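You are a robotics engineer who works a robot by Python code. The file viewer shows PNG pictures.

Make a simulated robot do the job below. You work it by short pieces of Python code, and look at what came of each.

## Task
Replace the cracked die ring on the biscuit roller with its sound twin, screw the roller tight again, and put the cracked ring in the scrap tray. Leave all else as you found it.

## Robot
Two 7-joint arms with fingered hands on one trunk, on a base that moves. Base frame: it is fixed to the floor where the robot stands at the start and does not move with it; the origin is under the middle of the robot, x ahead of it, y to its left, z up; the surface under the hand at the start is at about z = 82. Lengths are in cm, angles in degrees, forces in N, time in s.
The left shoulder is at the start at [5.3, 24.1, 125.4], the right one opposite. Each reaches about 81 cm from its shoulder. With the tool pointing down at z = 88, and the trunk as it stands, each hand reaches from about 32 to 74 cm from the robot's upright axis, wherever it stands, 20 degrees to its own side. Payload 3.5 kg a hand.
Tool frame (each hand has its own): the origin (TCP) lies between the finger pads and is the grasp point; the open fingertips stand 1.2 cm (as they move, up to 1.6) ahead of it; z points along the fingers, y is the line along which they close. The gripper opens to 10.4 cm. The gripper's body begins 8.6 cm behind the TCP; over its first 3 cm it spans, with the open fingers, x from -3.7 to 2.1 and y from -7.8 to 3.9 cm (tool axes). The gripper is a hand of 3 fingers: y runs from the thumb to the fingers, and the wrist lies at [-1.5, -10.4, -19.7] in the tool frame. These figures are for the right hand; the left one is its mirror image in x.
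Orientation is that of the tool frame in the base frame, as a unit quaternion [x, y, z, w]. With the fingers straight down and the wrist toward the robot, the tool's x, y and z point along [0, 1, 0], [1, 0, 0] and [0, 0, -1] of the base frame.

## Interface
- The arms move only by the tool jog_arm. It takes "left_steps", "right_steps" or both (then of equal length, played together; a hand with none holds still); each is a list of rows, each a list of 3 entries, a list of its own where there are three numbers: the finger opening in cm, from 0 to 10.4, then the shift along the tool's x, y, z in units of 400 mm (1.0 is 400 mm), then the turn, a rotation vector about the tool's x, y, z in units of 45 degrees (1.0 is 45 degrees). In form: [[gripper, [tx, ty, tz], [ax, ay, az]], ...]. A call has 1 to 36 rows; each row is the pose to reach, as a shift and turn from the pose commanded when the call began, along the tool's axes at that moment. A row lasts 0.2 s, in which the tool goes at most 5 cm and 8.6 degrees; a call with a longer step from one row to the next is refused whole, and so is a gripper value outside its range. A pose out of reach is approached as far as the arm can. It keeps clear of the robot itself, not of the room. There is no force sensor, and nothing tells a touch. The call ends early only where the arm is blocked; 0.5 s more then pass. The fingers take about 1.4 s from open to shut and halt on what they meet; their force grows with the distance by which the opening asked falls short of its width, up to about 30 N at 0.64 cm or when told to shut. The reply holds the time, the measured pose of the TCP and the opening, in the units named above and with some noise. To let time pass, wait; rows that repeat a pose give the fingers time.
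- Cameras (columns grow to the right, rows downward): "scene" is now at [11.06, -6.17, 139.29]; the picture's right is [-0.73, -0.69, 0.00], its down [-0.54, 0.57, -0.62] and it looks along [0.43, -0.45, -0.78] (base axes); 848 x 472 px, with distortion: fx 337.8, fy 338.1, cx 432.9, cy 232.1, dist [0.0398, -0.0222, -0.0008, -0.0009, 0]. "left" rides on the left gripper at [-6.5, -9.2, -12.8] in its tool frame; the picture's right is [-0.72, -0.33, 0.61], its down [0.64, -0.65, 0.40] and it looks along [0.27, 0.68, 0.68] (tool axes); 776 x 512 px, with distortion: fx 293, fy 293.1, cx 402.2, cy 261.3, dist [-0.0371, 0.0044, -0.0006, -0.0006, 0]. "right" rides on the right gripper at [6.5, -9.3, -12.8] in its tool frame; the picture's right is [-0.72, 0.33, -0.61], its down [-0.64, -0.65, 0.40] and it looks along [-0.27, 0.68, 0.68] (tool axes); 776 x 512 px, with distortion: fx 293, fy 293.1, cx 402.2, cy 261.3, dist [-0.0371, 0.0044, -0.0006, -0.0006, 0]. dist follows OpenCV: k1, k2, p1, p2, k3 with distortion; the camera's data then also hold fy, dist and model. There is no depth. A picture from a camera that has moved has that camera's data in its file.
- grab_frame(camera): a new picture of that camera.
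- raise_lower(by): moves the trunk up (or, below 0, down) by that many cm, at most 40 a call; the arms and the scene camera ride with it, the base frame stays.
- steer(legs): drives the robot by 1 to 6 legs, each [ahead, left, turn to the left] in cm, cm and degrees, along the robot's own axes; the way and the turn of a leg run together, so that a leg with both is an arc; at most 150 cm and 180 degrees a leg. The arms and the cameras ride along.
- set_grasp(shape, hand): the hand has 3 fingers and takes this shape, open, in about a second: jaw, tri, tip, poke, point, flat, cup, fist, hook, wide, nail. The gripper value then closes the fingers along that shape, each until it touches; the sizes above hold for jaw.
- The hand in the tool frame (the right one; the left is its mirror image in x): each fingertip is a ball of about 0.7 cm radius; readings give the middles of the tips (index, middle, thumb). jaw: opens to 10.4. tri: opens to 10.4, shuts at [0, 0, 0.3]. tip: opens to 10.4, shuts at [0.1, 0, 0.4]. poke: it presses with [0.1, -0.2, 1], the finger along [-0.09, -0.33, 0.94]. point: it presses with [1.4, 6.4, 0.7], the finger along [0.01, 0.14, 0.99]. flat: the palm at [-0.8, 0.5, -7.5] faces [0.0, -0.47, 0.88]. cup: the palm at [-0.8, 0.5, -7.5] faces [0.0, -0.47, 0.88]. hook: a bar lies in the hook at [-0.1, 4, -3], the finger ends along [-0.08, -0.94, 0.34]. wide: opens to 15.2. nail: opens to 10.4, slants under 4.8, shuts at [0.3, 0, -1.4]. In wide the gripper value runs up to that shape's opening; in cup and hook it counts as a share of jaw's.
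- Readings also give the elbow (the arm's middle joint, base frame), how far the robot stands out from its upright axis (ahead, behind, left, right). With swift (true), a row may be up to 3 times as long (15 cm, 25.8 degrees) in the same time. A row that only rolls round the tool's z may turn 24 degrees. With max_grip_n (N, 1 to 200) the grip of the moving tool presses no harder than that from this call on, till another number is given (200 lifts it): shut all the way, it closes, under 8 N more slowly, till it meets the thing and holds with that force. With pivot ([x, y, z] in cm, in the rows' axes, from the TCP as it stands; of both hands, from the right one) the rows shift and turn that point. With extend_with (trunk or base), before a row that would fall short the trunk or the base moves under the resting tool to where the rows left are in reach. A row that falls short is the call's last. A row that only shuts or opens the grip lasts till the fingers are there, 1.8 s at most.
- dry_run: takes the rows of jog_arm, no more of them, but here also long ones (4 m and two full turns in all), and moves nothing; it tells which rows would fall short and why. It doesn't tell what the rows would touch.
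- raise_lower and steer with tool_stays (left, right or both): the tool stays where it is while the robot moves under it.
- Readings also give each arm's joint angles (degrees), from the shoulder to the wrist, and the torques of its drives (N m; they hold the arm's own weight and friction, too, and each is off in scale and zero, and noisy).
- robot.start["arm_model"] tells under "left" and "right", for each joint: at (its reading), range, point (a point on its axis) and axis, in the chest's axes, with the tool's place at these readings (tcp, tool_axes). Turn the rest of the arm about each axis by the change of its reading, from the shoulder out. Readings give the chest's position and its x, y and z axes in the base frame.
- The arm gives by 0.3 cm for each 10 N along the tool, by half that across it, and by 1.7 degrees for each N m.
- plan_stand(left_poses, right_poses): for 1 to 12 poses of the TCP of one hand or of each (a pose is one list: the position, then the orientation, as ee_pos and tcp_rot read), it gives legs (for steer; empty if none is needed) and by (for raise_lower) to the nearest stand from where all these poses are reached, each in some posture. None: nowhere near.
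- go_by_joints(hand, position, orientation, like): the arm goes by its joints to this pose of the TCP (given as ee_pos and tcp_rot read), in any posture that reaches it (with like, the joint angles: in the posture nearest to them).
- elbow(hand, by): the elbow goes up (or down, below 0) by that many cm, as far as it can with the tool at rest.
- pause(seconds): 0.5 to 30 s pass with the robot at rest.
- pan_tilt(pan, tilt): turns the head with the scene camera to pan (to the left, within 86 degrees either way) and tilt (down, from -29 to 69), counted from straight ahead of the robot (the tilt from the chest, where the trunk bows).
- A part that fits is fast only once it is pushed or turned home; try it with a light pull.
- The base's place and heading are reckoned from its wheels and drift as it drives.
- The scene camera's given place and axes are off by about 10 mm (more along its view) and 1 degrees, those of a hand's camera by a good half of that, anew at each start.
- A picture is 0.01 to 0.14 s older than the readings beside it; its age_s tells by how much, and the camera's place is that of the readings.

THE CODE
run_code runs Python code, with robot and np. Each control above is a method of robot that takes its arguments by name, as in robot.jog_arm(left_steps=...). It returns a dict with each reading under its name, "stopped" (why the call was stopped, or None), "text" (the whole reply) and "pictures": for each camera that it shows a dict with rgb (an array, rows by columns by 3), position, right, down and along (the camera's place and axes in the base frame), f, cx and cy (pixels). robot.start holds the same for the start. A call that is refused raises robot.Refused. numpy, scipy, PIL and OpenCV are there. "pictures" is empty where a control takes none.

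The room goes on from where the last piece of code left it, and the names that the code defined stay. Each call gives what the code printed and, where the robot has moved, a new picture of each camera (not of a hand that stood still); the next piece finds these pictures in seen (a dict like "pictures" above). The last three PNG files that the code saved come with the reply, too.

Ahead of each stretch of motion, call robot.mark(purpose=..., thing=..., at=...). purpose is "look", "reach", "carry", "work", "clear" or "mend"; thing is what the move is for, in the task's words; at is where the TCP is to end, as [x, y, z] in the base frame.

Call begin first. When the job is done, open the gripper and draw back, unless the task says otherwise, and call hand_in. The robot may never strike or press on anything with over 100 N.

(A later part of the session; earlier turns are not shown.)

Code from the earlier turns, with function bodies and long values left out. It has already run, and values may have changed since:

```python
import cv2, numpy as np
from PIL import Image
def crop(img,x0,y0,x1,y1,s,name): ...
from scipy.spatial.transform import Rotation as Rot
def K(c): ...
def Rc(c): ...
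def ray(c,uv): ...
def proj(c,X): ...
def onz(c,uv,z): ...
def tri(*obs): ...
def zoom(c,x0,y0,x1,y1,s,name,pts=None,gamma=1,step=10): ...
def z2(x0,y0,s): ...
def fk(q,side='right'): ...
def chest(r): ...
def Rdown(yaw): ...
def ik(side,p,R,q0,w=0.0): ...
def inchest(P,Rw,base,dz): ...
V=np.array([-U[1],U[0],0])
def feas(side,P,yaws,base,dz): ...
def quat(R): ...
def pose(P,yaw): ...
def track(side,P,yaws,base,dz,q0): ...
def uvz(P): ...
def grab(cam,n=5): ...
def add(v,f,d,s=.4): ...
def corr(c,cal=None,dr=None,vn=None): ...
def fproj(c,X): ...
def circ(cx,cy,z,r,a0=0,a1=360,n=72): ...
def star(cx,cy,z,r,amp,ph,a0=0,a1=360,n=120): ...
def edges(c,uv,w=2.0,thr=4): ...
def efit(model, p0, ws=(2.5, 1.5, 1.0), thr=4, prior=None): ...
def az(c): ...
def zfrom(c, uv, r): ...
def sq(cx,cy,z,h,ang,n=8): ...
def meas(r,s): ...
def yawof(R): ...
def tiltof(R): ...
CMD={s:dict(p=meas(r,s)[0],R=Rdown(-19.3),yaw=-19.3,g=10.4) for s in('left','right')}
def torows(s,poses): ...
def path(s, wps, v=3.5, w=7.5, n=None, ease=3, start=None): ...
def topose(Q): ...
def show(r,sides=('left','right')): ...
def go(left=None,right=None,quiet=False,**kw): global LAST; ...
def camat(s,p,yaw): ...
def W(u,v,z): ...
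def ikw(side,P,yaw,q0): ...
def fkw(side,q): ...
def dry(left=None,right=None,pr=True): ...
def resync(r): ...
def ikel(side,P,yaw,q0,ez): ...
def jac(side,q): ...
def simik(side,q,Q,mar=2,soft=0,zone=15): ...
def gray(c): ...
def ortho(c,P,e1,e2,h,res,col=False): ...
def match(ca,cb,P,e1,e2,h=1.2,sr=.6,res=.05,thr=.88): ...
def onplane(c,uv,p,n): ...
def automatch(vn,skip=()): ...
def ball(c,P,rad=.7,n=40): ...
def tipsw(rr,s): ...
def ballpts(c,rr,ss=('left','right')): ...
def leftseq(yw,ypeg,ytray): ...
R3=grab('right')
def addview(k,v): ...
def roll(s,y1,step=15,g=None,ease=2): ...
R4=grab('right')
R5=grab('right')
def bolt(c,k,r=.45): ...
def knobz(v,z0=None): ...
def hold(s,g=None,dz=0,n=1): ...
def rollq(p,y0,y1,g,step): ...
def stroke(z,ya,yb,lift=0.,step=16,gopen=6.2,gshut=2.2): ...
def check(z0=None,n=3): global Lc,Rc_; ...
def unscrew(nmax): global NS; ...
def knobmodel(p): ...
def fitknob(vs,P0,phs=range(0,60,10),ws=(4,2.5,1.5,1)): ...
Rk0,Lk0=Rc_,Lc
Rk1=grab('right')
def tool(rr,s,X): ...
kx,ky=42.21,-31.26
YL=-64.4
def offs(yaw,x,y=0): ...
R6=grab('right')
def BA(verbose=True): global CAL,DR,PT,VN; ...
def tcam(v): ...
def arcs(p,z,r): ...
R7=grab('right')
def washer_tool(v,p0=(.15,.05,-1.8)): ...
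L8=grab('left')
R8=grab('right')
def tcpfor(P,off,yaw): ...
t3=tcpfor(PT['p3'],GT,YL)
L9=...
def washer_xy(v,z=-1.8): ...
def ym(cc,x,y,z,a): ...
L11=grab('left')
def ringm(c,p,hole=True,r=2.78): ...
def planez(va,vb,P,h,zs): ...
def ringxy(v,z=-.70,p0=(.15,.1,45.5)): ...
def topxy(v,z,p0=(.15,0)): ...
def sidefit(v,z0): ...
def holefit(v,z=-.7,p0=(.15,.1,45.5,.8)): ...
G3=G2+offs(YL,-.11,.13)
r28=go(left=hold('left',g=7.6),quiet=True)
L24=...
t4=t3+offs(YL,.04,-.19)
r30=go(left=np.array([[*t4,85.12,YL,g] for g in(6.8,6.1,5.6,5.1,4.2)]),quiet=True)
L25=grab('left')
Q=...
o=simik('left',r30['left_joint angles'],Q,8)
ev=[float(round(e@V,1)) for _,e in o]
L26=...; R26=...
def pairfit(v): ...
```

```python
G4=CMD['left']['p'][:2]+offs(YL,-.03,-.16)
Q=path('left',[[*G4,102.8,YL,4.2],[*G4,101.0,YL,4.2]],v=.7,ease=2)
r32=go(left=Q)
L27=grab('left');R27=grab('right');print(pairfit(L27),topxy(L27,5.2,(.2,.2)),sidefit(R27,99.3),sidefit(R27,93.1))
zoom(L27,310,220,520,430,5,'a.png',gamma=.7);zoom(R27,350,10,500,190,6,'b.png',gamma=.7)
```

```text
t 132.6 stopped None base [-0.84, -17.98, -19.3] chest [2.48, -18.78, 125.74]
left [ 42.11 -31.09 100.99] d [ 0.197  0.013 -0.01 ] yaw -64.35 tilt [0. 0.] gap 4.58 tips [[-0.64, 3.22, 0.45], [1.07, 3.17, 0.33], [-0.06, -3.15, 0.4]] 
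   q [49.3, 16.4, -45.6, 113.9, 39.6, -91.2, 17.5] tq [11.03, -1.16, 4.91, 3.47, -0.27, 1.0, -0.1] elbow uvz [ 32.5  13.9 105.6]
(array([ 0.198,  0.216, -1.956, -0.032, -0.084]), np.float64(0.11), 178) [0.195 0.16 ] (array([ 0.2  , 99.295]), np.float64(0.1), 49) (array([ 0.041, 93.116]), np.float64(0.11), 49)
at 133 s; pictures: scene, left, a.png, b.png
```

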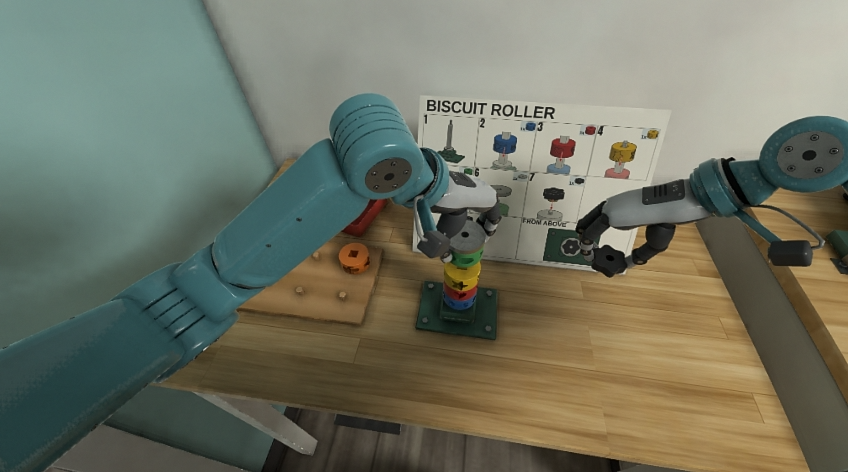

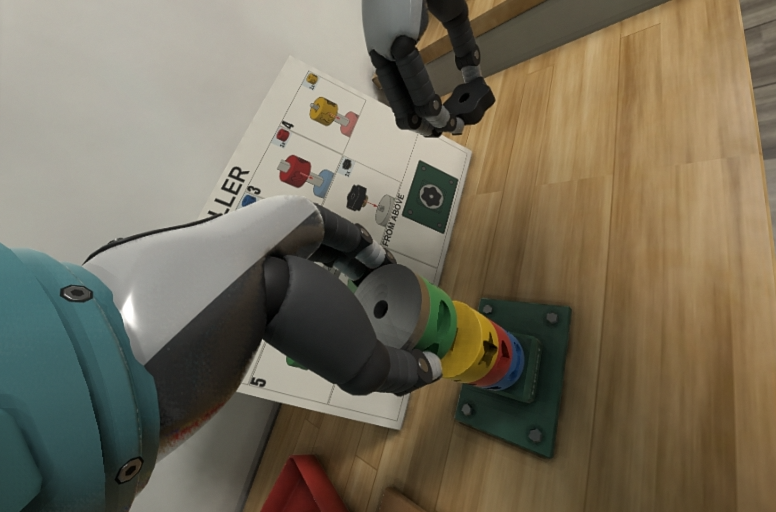

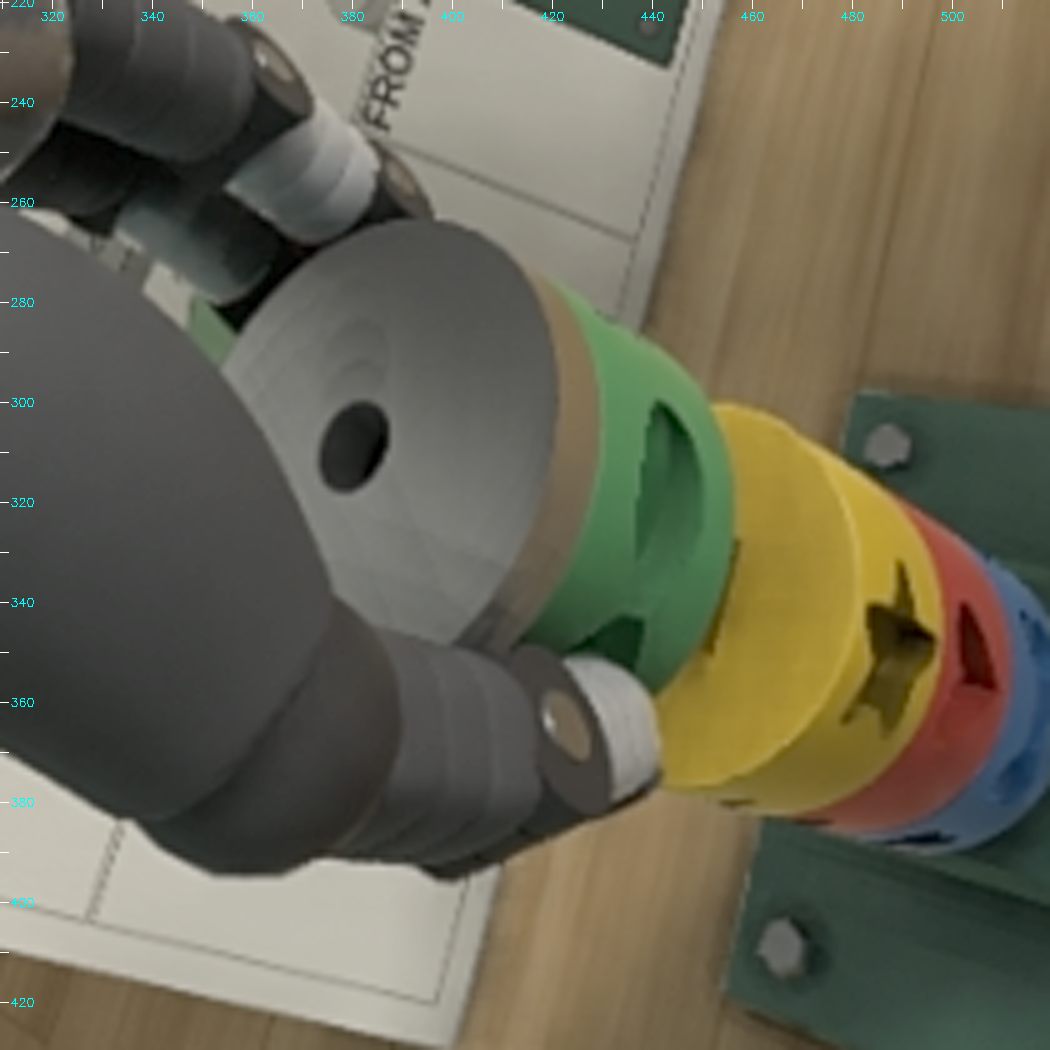

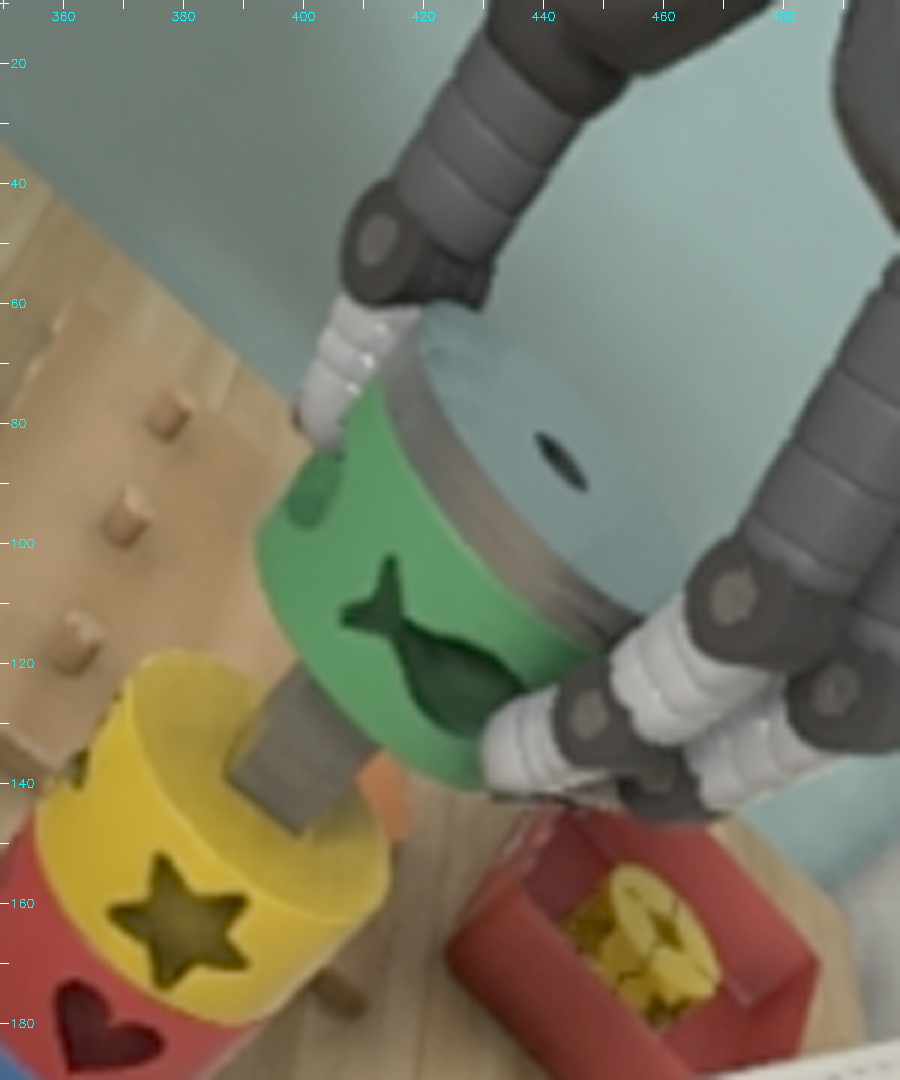

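```python
G5=G4+offs(YL,-.02,-.06)
Q=np.array([[*G5,z,YL,4.2] for z in(100.85,100.6,100.3,100.0,99.75,99.5,99.3)])
r33=go(left=Q)
L28=grab('left');R28=grab('right');print(pairfit(L28),sidefit(R28,97.6))
zoom(L28,310,220,520,430,5,'a.png',gamma=.7);zoom(R28,350,30,490,190,6,'b.png',gamma=.7)
```

```text
t 134.5 stopped None base [-0.84, -17.98, -19.3] chest [2.48, -18.81, 125.74]
left [ 41.97 -31.09  99.48] d [ 0.101 -0.033  0.18 ] yaw -64.23 tilt [-0.09 -0.14] gap 4.61 tips [[-0.64, 3.22, 0.45], [1.07, 3.17, 0.33], [-0.06, -3.15, 0.4]] 
   q [47.1, 17.1, -46.5, 113.9, 38.0, -88.9, 17.0] tq [10.23, -0.51, 4.27, 3.07, -0.09, 0.23, -0.14] elbow uvz [ 31.6  14.2 105. ]
(array([ 0.189,  0.27 , -1.957, -0.007, -0.084]), np.float64(0.1), 173) (array([ 0.07 , 97.693]), np.float64(0.1), 50)
at 134 s; pictures: scene, left, a.png, b.png
```

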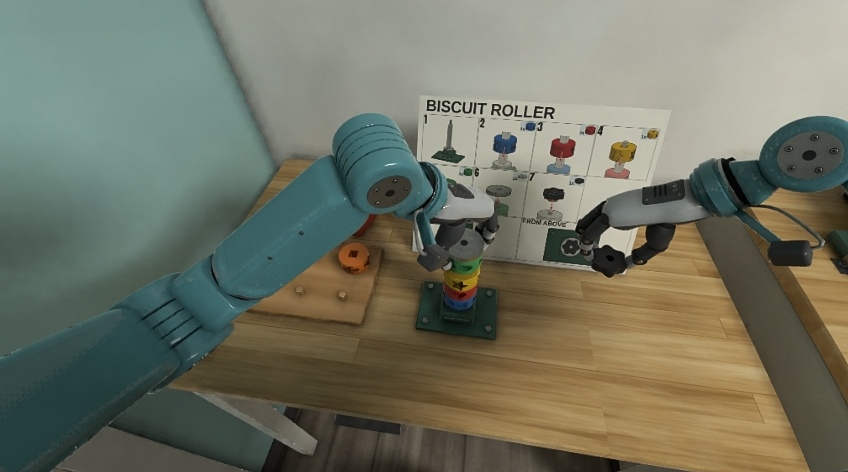

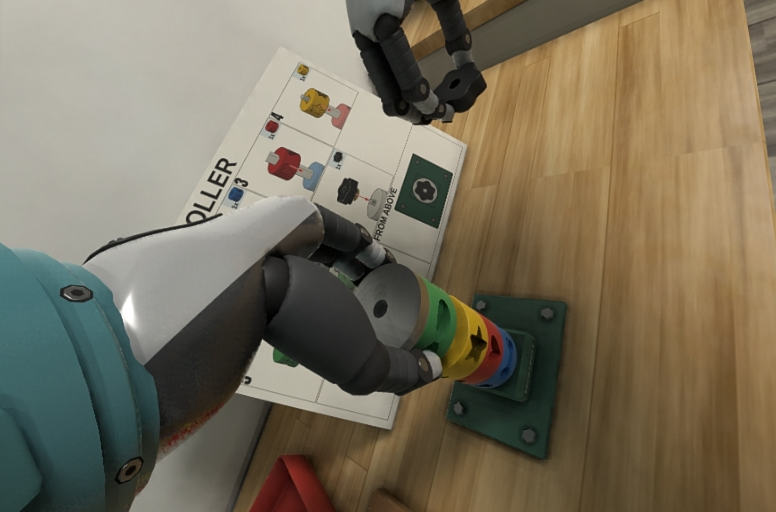

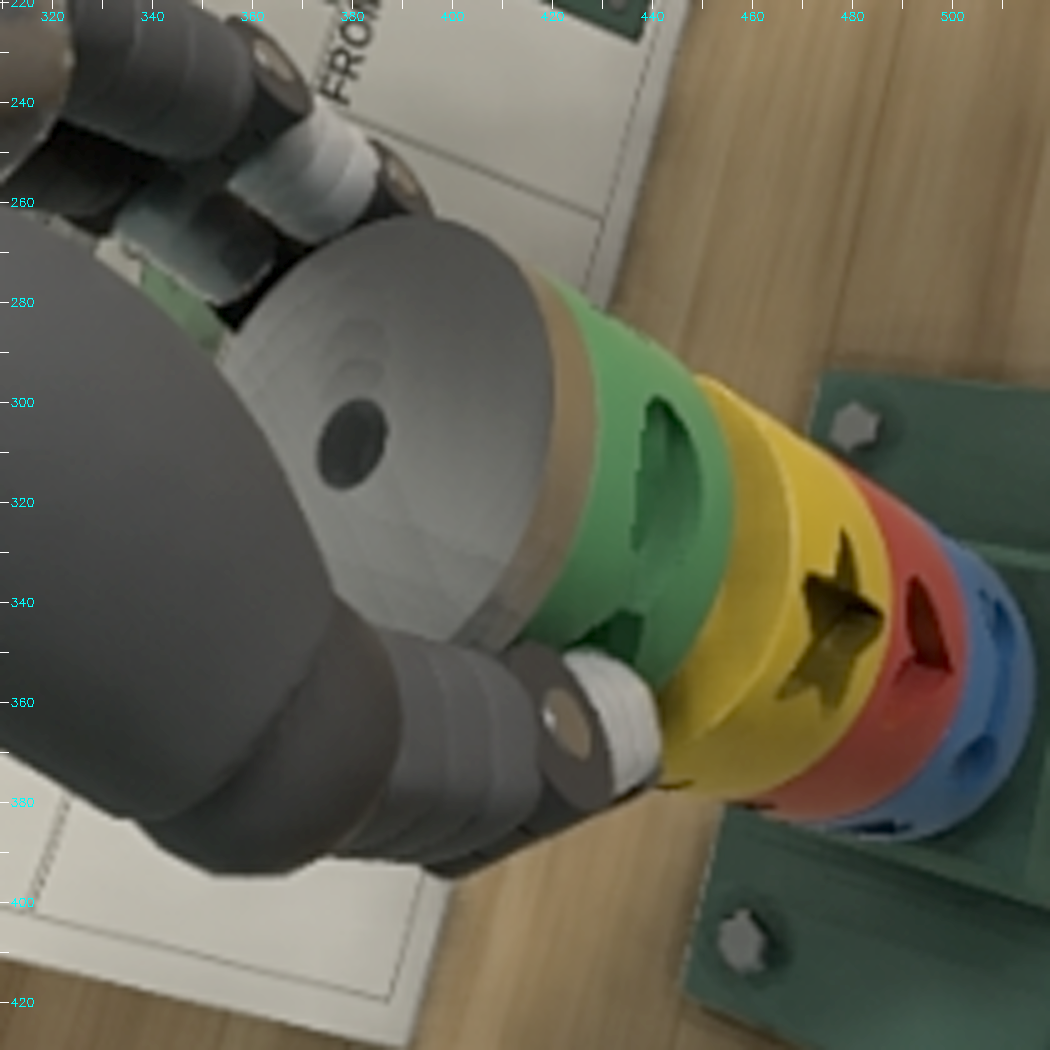

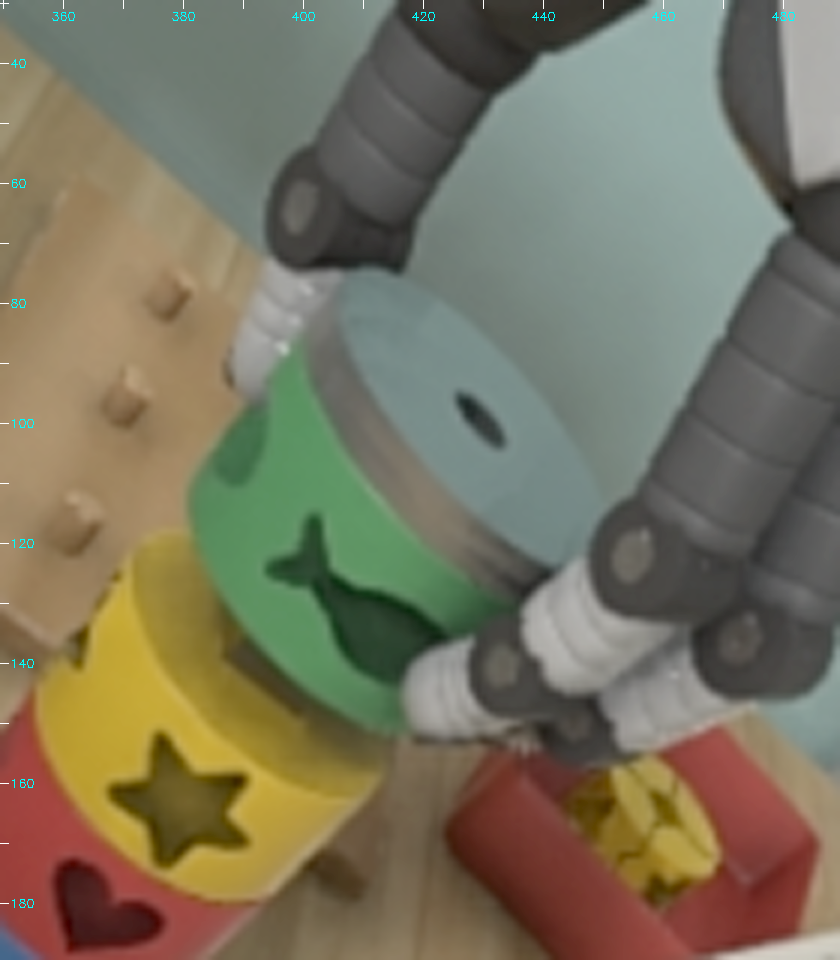

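```python
G6=G5+offs(YL,.0,.03)
Q=np.array([[*G6,z,YL,4.2] for z in(99.05,98.75,98.4,98.1,97.87,97.75)])
r34=go(left=Q)
L29=grab('left');R29=grab('right');print(pairfit(L29),sidefit(R29,96.1),sidefit(R7,96.1))
zoom(L29,310,220,520,430,5,'a.png',gamma=.7);zoom(R29,340,35,480,200,6,'b.png',gamma=.7)
```

```text
t 135.9 stopped None base [-0.84, -17.98, -19.3] chest [2.47, -18.81, 125.74]
left [ 42.   -31.16  97.82] d [ 0.118 -0.075  0.07 ] yaw -64.35 tilt [-0.09 -0.14] gap 4.61 tips [[-0.64, 3.22, 0.45], [1.07, 3.17, 0.33], [-0.06, -3.15, 0.4]] 
   q [45.6, 17.6, -47.3, 113.0, 36.9, -86.7, 16.3] tq [9.75, -0.36, 4.34, 2.98, -0.14, 0.36, -0.17] elbow uvz [ 30.9  14.1 104.5]
(array([ 0.199,  0.203, -2.044, -0.033, -0.086]), np.float64(0.15), 155) (array([ 0.114, 96.129]), np.float64(0.15), 50) (array([ 0.156, 96.071]), np.float64(0.09), 50)
at 136 s; pictures: scene, left, a.png, b.png
```

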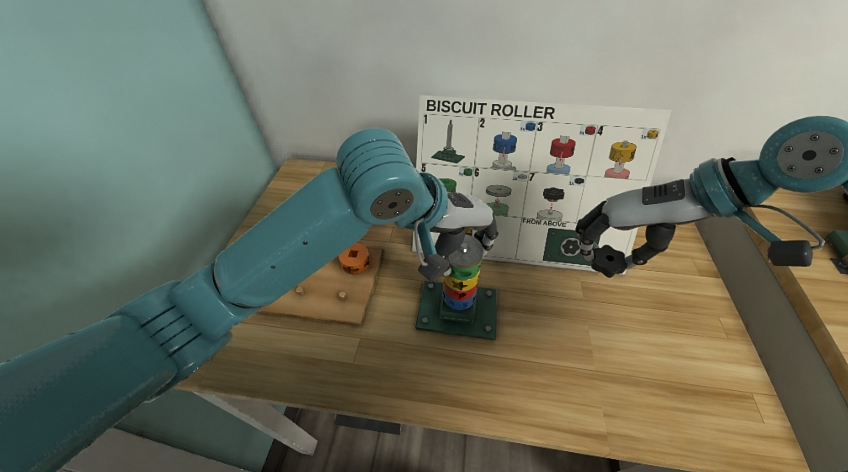

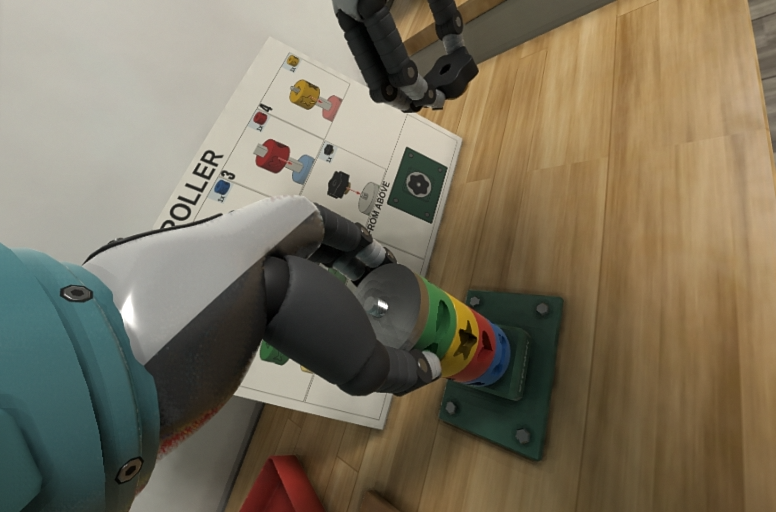

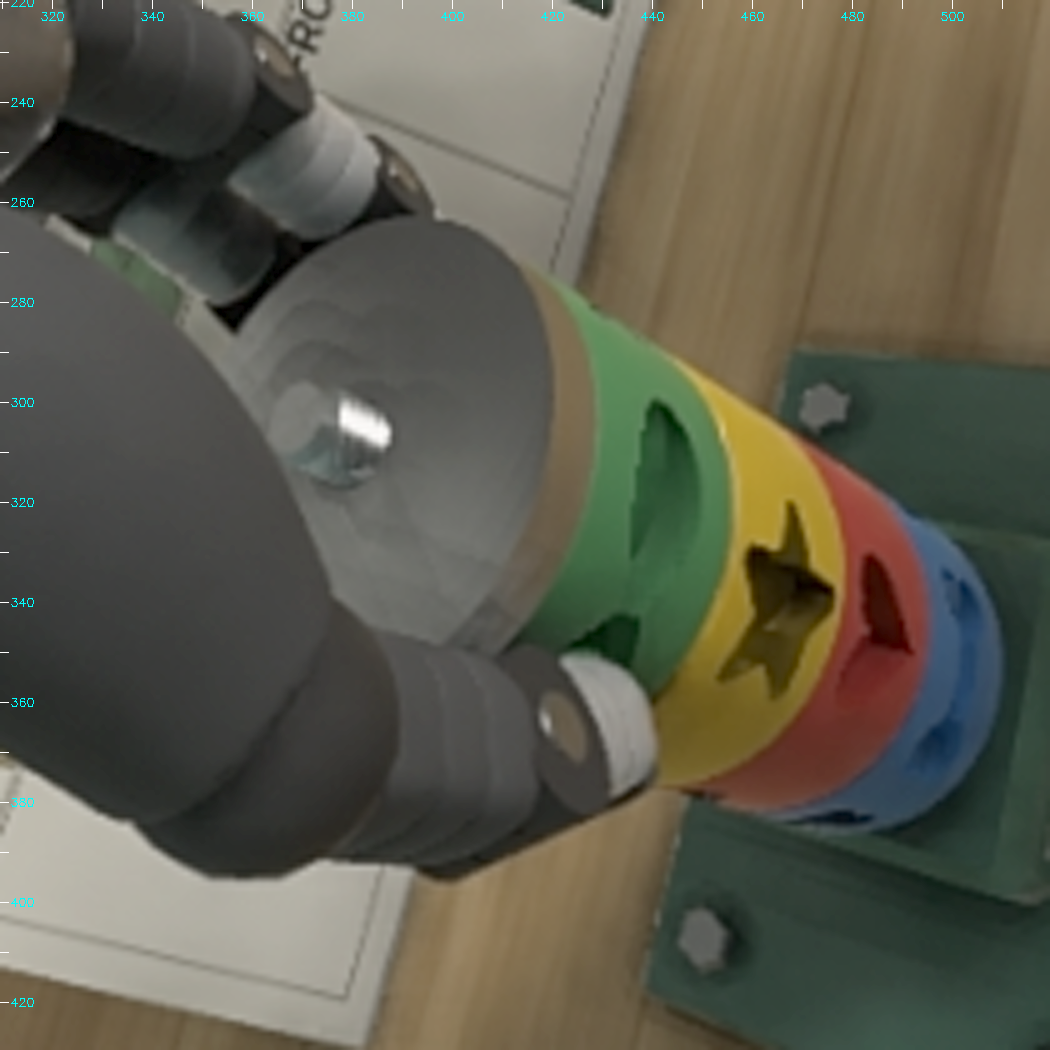

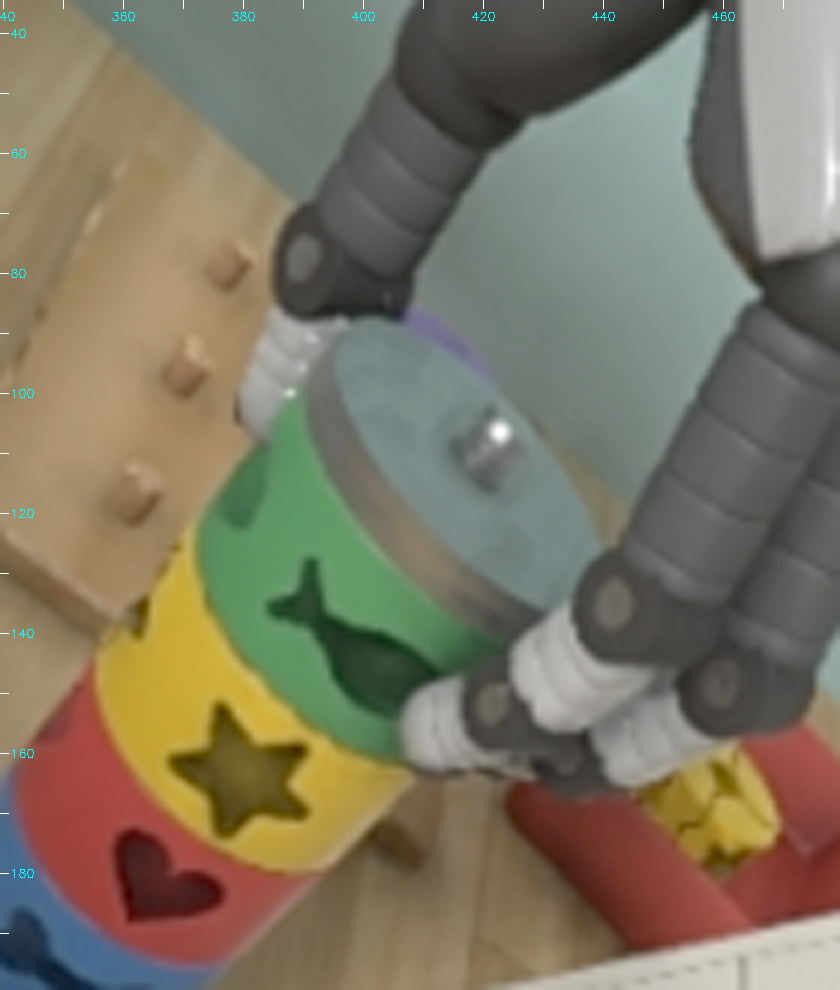

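```python
for P_,y in [((46.5,-13,101),-64.4),((46.5,-13,103),-64.4)]:
    c=camat('left',P_,y);print(P_,c['position'],fproj(c,[[kx,ky,104],[kx,ky,100],[kx,ky,86]]).round(0).tolist())
Rn=grab('right');c=tcam(Rn)
def knobtool(v,p0):
    c=tcam(v)
    def m(p):
        X=star(0,0,0,2.17,.233,p[3],n=160);H=circ(0,0,0,.53,n=40);R=Rot.from_rotvec(np.radians([p[4],p[5],0])).as_matrix()
        return [(c,X@R.T+p[:3]),(c,H@R.T+p[:3])]
    p,e,n=efit(m,p0,ws=(3,2,1),thr=3,prior=[0,0,0,0,.05,.05]);return p,e,n,m(p)
best=min((knobtool(Rn,[.3,-.1,-.35,ph,0,0]) for ph in range(0,60,10)),key=lambda x:x[1]/x[2]);print(best[:3])
for v in(Rk0,Rk1,R6): print(knobtool(v,best[0])[:3])
for v in (R3,R4,R5): print('on thread',min((knobtool(v,[.1,-.1,-.25,ph,0,0]) for ph in range(0,60,10)),key=lambda x:x[1]/x[2])[:3])
zoom(Rn,340,260,460,380,7,'a.png',pts=np.vstack([fproj(c,X) for _,X in best[3]]),gamma=.5)
KT=best[0]
```

```text
(46.5, -13, 101) [ 36.124  -7.147 114.415] [[425.0, 70.0], [451.0, 109.0], [510.0, 197.0]]
(46.5, -13, 103) [ 36.124  -7.147 116.415] [[439.0, 90.0], [462.0, 125.0], [516.0, 206.0]]
(array([ 0.356,  0.009, -0.338, 45.421,  0.206, -1.536]), np.float64(0.14), 161)
(array([ 0.223,  0.281, -0.17 , 44.757,  0.642, -0.585]), np.float64(0.16), 165)
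(array([ 0.311,  0.23 , -0.198, 45.936,  0.185, -0.124]), np.float64(0.2), 166)
(array([ 0.396,  0.09 , -0.325, 42.718,  0.305, -1.131]), np.float64(0.15), 167)
on thread (array([ 0.156, -0.29 , -0.276, 59.594,  0.419,  0.48 ]), np.float64(0.12), 195)
on thread (array([-0.039,  0.07 , -0.126,  0.18 , -0.329, -0.084]), np.float64(0.15), 168)
on thread (array([-0.146,  0.094, -0.198, -2.355,  0.828,  1.076]), np.float64(0.16), 162)
at 136 s; pictures: a.png
```

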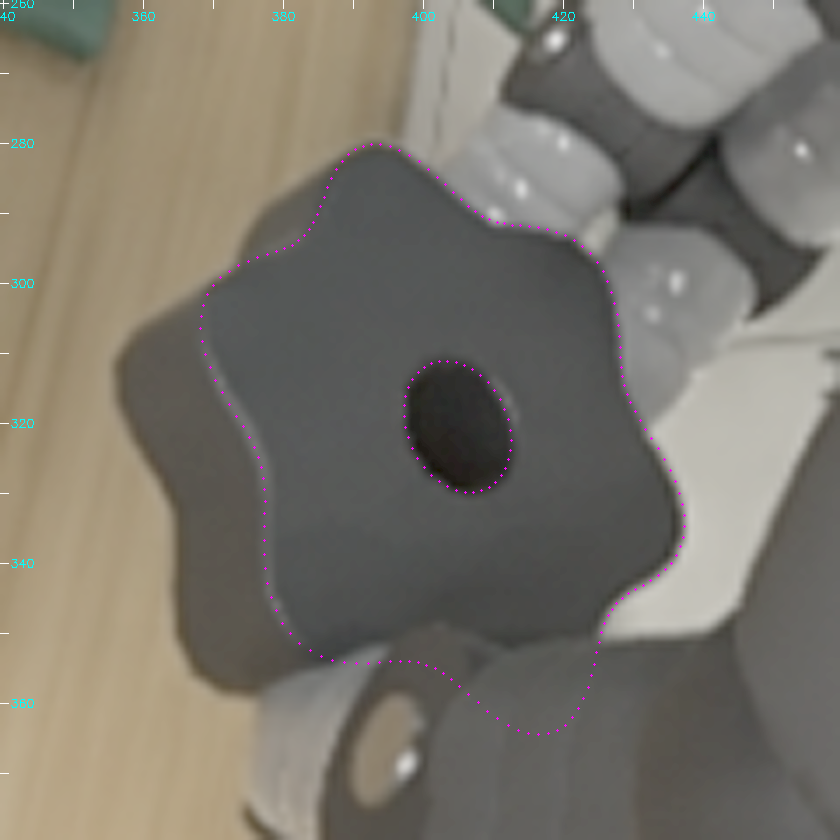

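```python
robot.mark(purpose="clear",thing="green die ring and washer on the shaft",at=[46.5,-13,103])
r35=go(left=np.array([[*G6,97.66,YL,4.2],[*G6,97.66,YL,7.6]]),quiet=True)
YK=160.2;AX=np.array([42.2,-31.25]);KO=np.array([.35,.03])
tk=AX-offs(YK,*KO)
QL=path('left',[[*G6,102,YL,7.6],[43,-27.5,103.6,YL,7.8],[46.5,-13,103,YL,8]],v=[1.6,2.5,3],ease=2)
QR=path('right',[W(51.5,-27,104.3)+[105,2.2],[*tk,103.5,YK,2.2]],v=2.2,w=8,ease=3)
n=len(QR)+3
QR=np.vstack([hold('right',n=3),QR]);QL=np.vstack([QL]+[QL[-1:]]*(n-len(QL)))
print(n,np.linalg.norm(QL[:,:3]-QR[:,:3],axis=1).round(0));print(QR[::2].round(1))
o=simik('left',r35['left_joint angles'],QL,8);ev=[float(round(e@V,1)) for _,e in o];print(ev)
dry(left=QL,right=QR)
```

```text
19 [21. 21. 21. 22. 23. 24. 26. 27. 28. 30. 30. 28. 27. 25. 24. 22. 20. 19.
 18.]
[[ 37.2 -51.2  99.   55.    2.2]
 [ 37.2 -51.2  99.   55.    2.2]
 [ 37.6 -50.  100.2  62.5   2.2]
 [ 38.3 -47.5 102.4  77.5   2.2]
 [ 39.1 -44.8 103.9  92.6   2.2]
 [ 39.8 -42.  104.3 107.6   2.2]
 [ 40.5 -39.  104.3 122.6   2.2]
 [ 41.3 -35.9 104.1 137.7   2.2]
 [ 42.  -32.6 103.8 152.7   2.2]
 [ 42.3 -30.9 103.5 160.2   2.2]]
[14.1, 13.9, 13.6, 14.2, 15.9, 18.1, 20.3, 22.5, 24.6, 26.6, 27.5, 27.5, 27.5, 27.5, 27.5, 27.5, 27.5, 27.5, 27.5]
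every row is in reach
at 137 s; pictures: scene, left
```

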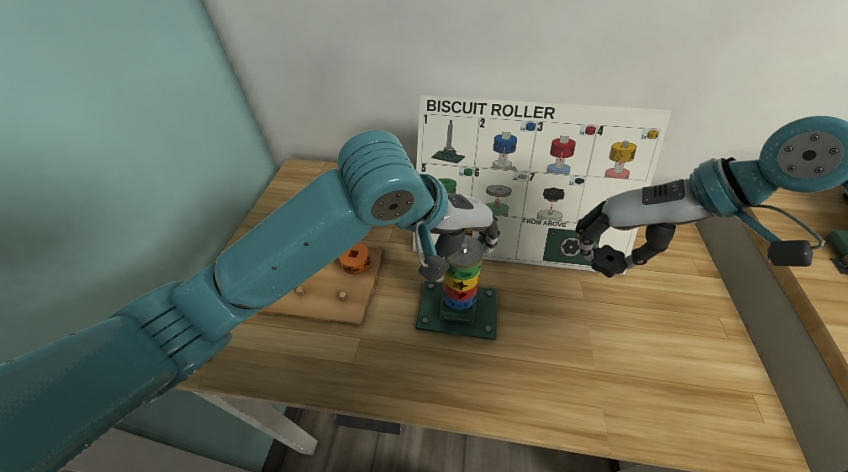

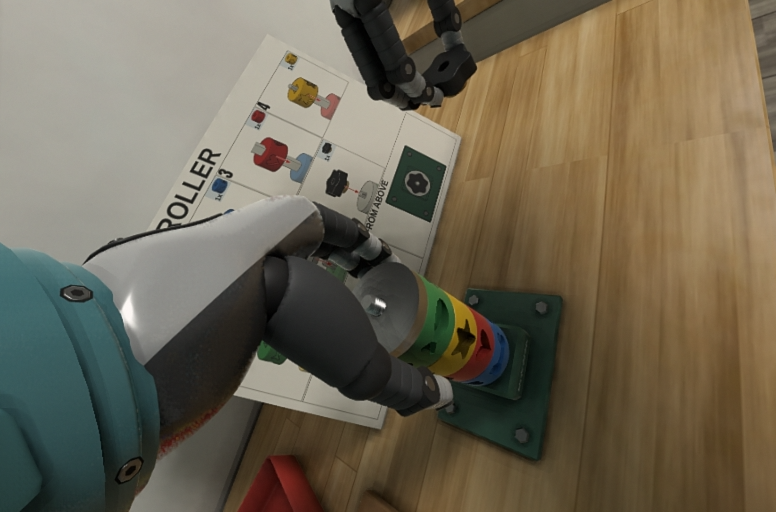

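```python
robot.mark(purpose="carry",thing="star knob onto the stud (left hand draws back)",at=QR[-1,:3].tolist())
r36=go(left=QL,right=QR)
R30=grab('right');L30=grab('left')
def wtool(v,z,p0=(.3,0)):
    c=tcam(v);return efit(lambda p:[(c,circ(p[0],p[1],z,2.785,-110,60,n=80)),(c,circ(p[0],p[1],z+.87,2.785,-100,-10,n=50))],p0,ws=(4,2,1))
def wtool3(v,z,p0=(.3,0)):
    c=tcam(v);return efit(lambda p:[(c,circ(p[0],p[1],p[2],2.785,-110,80,n=80))]+[(c,circ(p[0],p[1],p[2]+dz,2.785,-105,-5,n=40)) for dz in(.87,3.87,6.87,9.87,12.87)],[*p0,z],ws=(4,2,1))
print('knob',knobtool(R30,KT)[:3],'washer',wtool(R30,103.5-99.78),wtool3(R30,3.7))
print('ref on thread: knob',knobtool(R5,[-.1,0,-.2,-2,0,0])[0],'washer',wtool(R5,101.72-99.78,(0,0)),wtool3(R5,1.9,(0,0)))
zoom(R30,300,250,480,430,5,'a.png',gamma=.55)
u0=fproj(corr(L30),[kx,ky,101])[0].astype(int);zoom(L30,u0[0]-70,u0[1]-70,u0[0]+70,u0[1]+70,7,'b.png',gamma=.55)
```

```text
t 141.7 stopped None base [-0.84, -17.97, -19.3] chest [2.44, -18.77, 125.82]
left [ 46.34 -12.98 103.04] d [-0.16  0.02  0.04] yaw -64.35 tilt [-0.11 -0.03] gap 8.11 tips [[-0.58, 4.7, 0.41], [1.09, 4.65, 0.41], [0.03, -4.76, 0.23]] 
   q [36.1, 43.9, -20.7, 125.3, 63.0, -88.3, 2.6] tq [8.29, 4.05, 4.52, 2.17, -0.03, 0.7, -0.08] elbow uvz [ 24.1  27.4 108. ]
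right [ 42.22 -31.06 103.45] d [-0.127 -0.129 -0.05 ] yaw 160.05 tilt [ 0.08 -0.51] gap 2.91 tips [[0.7, 2.39, 0.35], [-1.17, 1.85, 0.28], [-0.18, -2.46, 0.37]] 
   q [92.0, -11.5, -88.8, 35.1, 115.0, -112.9, -127.0] tq [21.77, 0.61, 4.04, 0.9, 0.23, -0.47, 0.28] elbow uvz [ 39.4 -31.8 124. ]
knob (array([ 0.337,  0.205, -0.157, 44.081,  0.339, -0.834]), np.float64(0.19), 169) washer (array([ 0.388, -0.065]), np.float64(0.34), 82) (array([ 0.419, -0.329,  2.706]), np.float64(0.37), 135)
ref on thread: knob [-0.152  0.105 -0.185 -2.351  0.772  1.043] washer (array([-0.078,  0.011]), np.float64(0.1), 128) (array([-0.043, -0.064,  1.802]), np.float64(0.19), 253)
at 142 s; pictures: scene, right, left, a.png, b.png
```

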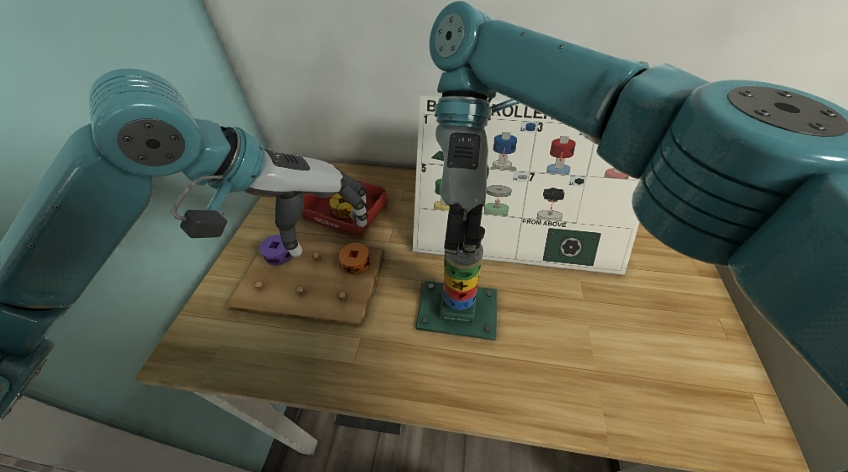

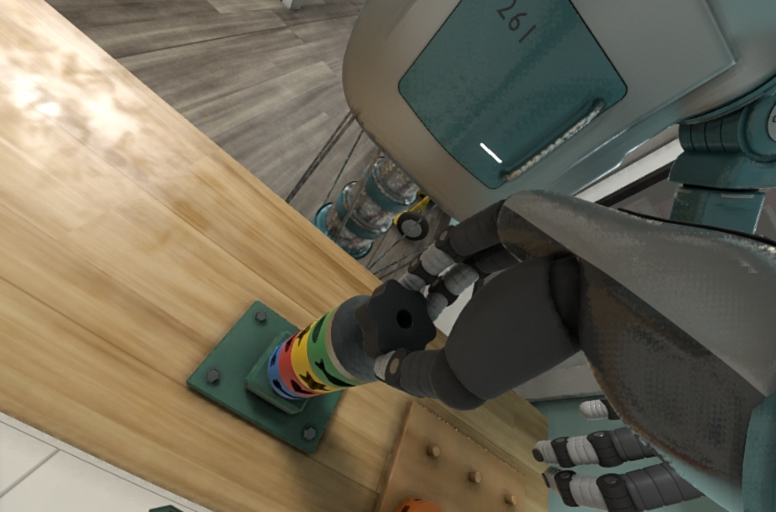

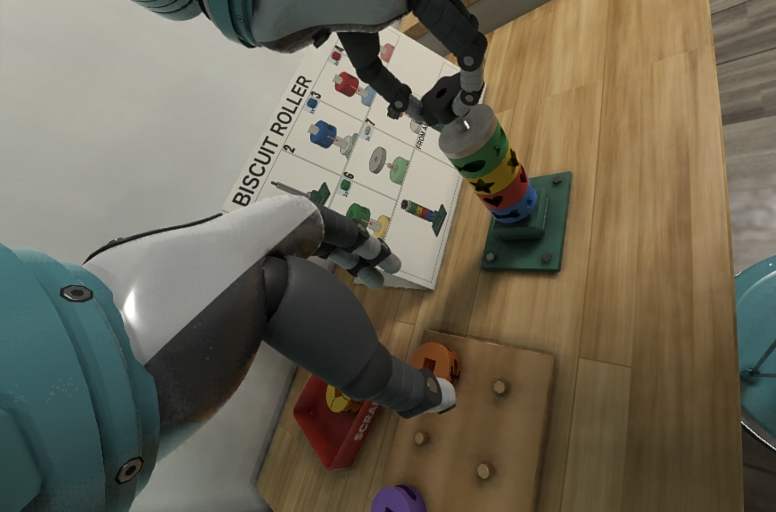

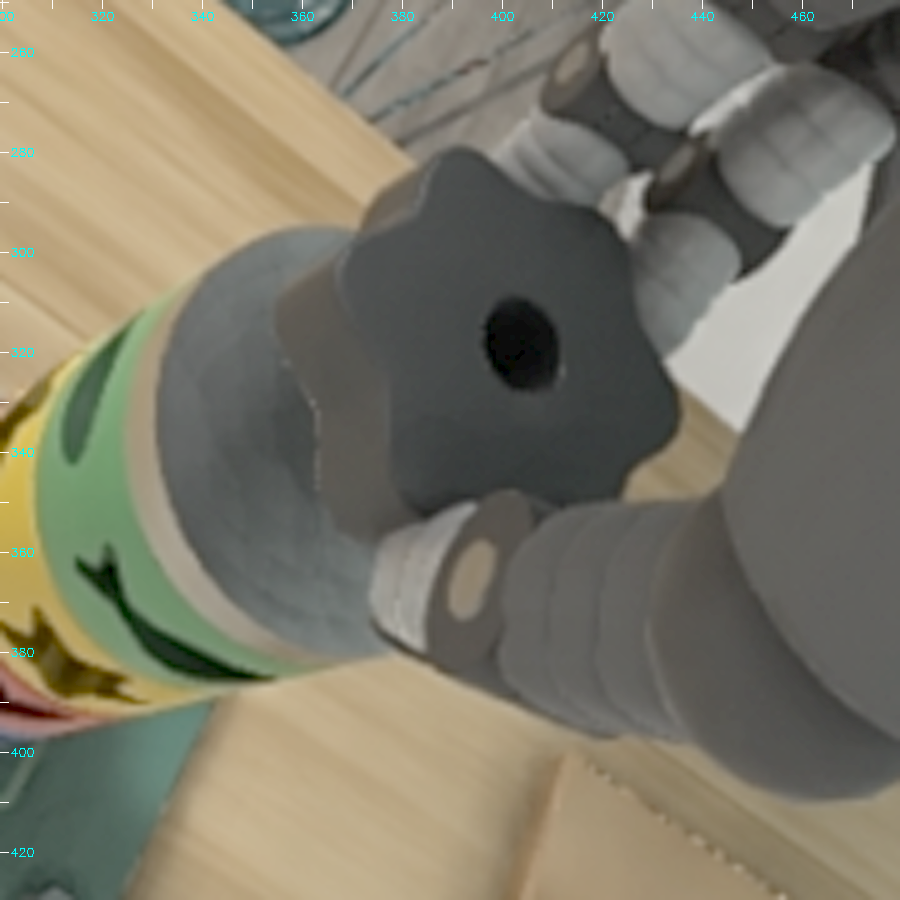

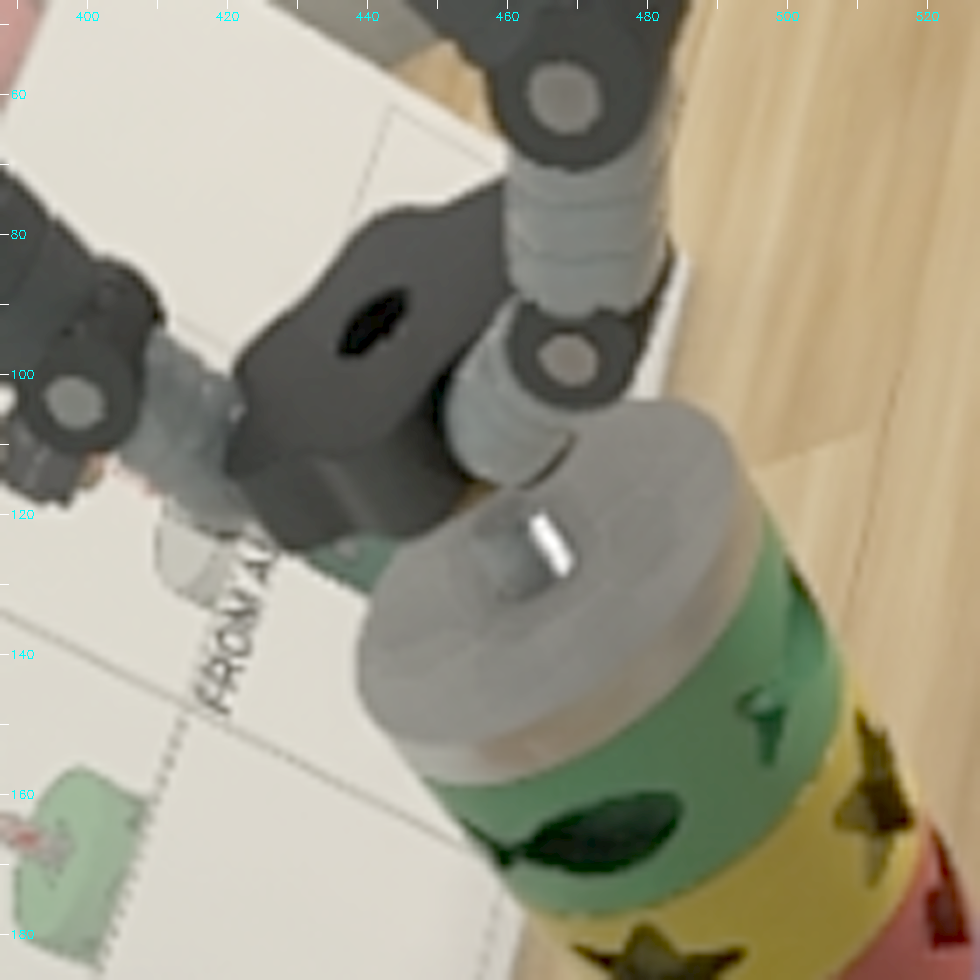

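```python
def wtoolbest(v,z):
    res=[wtool(v,z,(x,y)) for x in(-.1,.3,.6) for y in(-.3,0,.3,.6)]
    return min(res,key=lambda r:(r[1]+.02)/r[2])
wb=wtoolbest(R30,3.68);print(wb,wtool3(R30,3.68,wb[0]))
c=tcam(R30)
zoom(R30,290,270,450,410,6,'a.png',gamma=.55,pts=np.vstack([fproj(c,circ(*wb[0],3.68+dz,2.785)) for dz in(0,.87)]))
def knobL(v,z0):
    c=corr(v);a=np.degrees(np.arctan2(*(c['position'][:2]-[kx,ky])[::-1]))
    ref=min((efit(lambda p:[(c,circ(p[0],p[1],99.78,2.785,a-85,a+85,60)),(c,circ(p[0],p[1],98.9,2.785,a-75,a+75,50))],[kx+dx,ky+dy],ws=(3,1.5,1)) for dx in(-.2,.2) for dy in(-.3,0,.3)),key=lambda r:(r[1]+.02)/r[2])
    e1=np.array([-np.sin(np.radians(a)),np.cos(np.radians(a))]);x=ref[0]
    h=min((efit(lambda p:[(c,circ(*(x+p[0]*e1),p[1],.53,n=40))],[d,z0+dz],ws=(3,1.5,1),thr=8) for d in(-.2,0,.2) for dz in(-.2,0,.2)),key=lambda r:(r[1]+.05)/max(r[2],1)**2)
    return x,h,e1
print(knobL(L30,103.8))
def kfix(v,z,p0):
    c=tcam(v);return efit(lambda p:[(c,circ(p[0],p[1],z,.53,n=40)),(c,star(p[0],p[1],z,2.17,.233,p[2],n=160))],p0,ws=(3,2,1),thr=3)
print(kfix(R30,-.3,[.35,.05,44]),kfix(R5,-.25,[-.1,0,-2]))
```

```text
(array([0.181, 0.28 ]), np.float64(0.1), 129) (array([0.126, 0.333, 3.819]), np.float64(0.23), 260)
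(array([ 42.36, -31.24]), (array([  0.038, 103.866]), np.float64(0.21), 40), array([-0.971, -0.239]))
(array([ 0.412,  0.073, 43.033]), np.float64(0.2), 151) (array([-0.088,  0.021, -2.168]), np.float64(0.16), 139)
at 142 s; pictures: a.png
```

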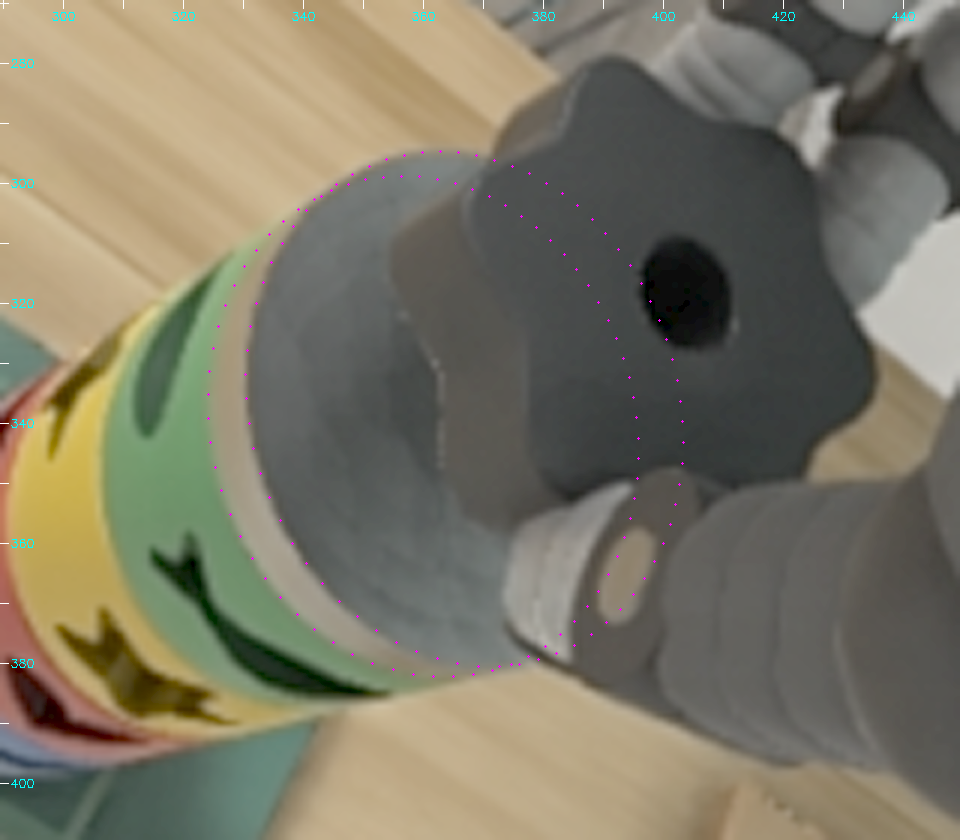

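```python
tk2=tk+offs(YK,-.21,.12)
r37=go(right=np.array([[*tk2,103.25,YK,2.2],[*tk2,102.95,YK,2.2],[*tk2,102.8,YK,2.2]]))
def kcheck(zt):
    global Rq,Lq
    Rq=grab('right');Lq=grab('left')
    k=kfix(Rq,-.28,[.35,.05,44]);w=wtoolbest(Rq,zt-99.8);print('knob',k,'washer',w,'off',k[0][:2]-w[0]);print('left',knobL(Lq,zt+.3)[:2]);print(knobtool(Rq,KT)[:3])
    zoom(Rq,300,250,480,430,4,'a.png',gamma=.55);zoom(Lq,u0[0]-60,u0[1]-60,u0[0]+60,u0[1]+60,6,'b.png',gamma=.55)
    Image.fromarray(np.hstack([np.array(Image.open('a.png')),np.array(Image.open('b.png'))])).save('a.png');import os;os.remove('b.png')
kcheck(102.8)
```

```text
t 142.7 stopped None base [-0.84, -17.97, -19.3] chest [2.44, -18.75, 125.82]
right [ 42.34 -30.66 102.8 ] d [0.035 0.033 0.   ] yaw 159.89 tilt [ 0.07 -0.09] gap 2.87 tips [[0.7, 2.39, 0.35], [-1.22, 1.91, 0.23], [-0.18, -2.46, 0.37]] 
   q [91.3, -11.9, -88.7, 34.4, 114.7, -112.3, -127.5] tq [20.92, 0.02, 3.92, 0.72, 0.17, -0.54, 0.22] elbow uvz [ 39.3 -31.8 123.8]
knob (array([ 0.409,  0.095, 43.499]), np.float64(0.2), 156) washer (array([0.514, 0.188]), np.float64(0.1), 130) off [-0.105 -0.093]
left (array([ 42.364, -31.243]), (array([ -0.114, 103.147]), np.float64(0.11), 40))
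(array([ 0.358,  0.185, -0.179, 44.169,  0.261, -0.629]), np.float64(0.19), 169)
at 143 s; pictures: scene, right, a.png
```

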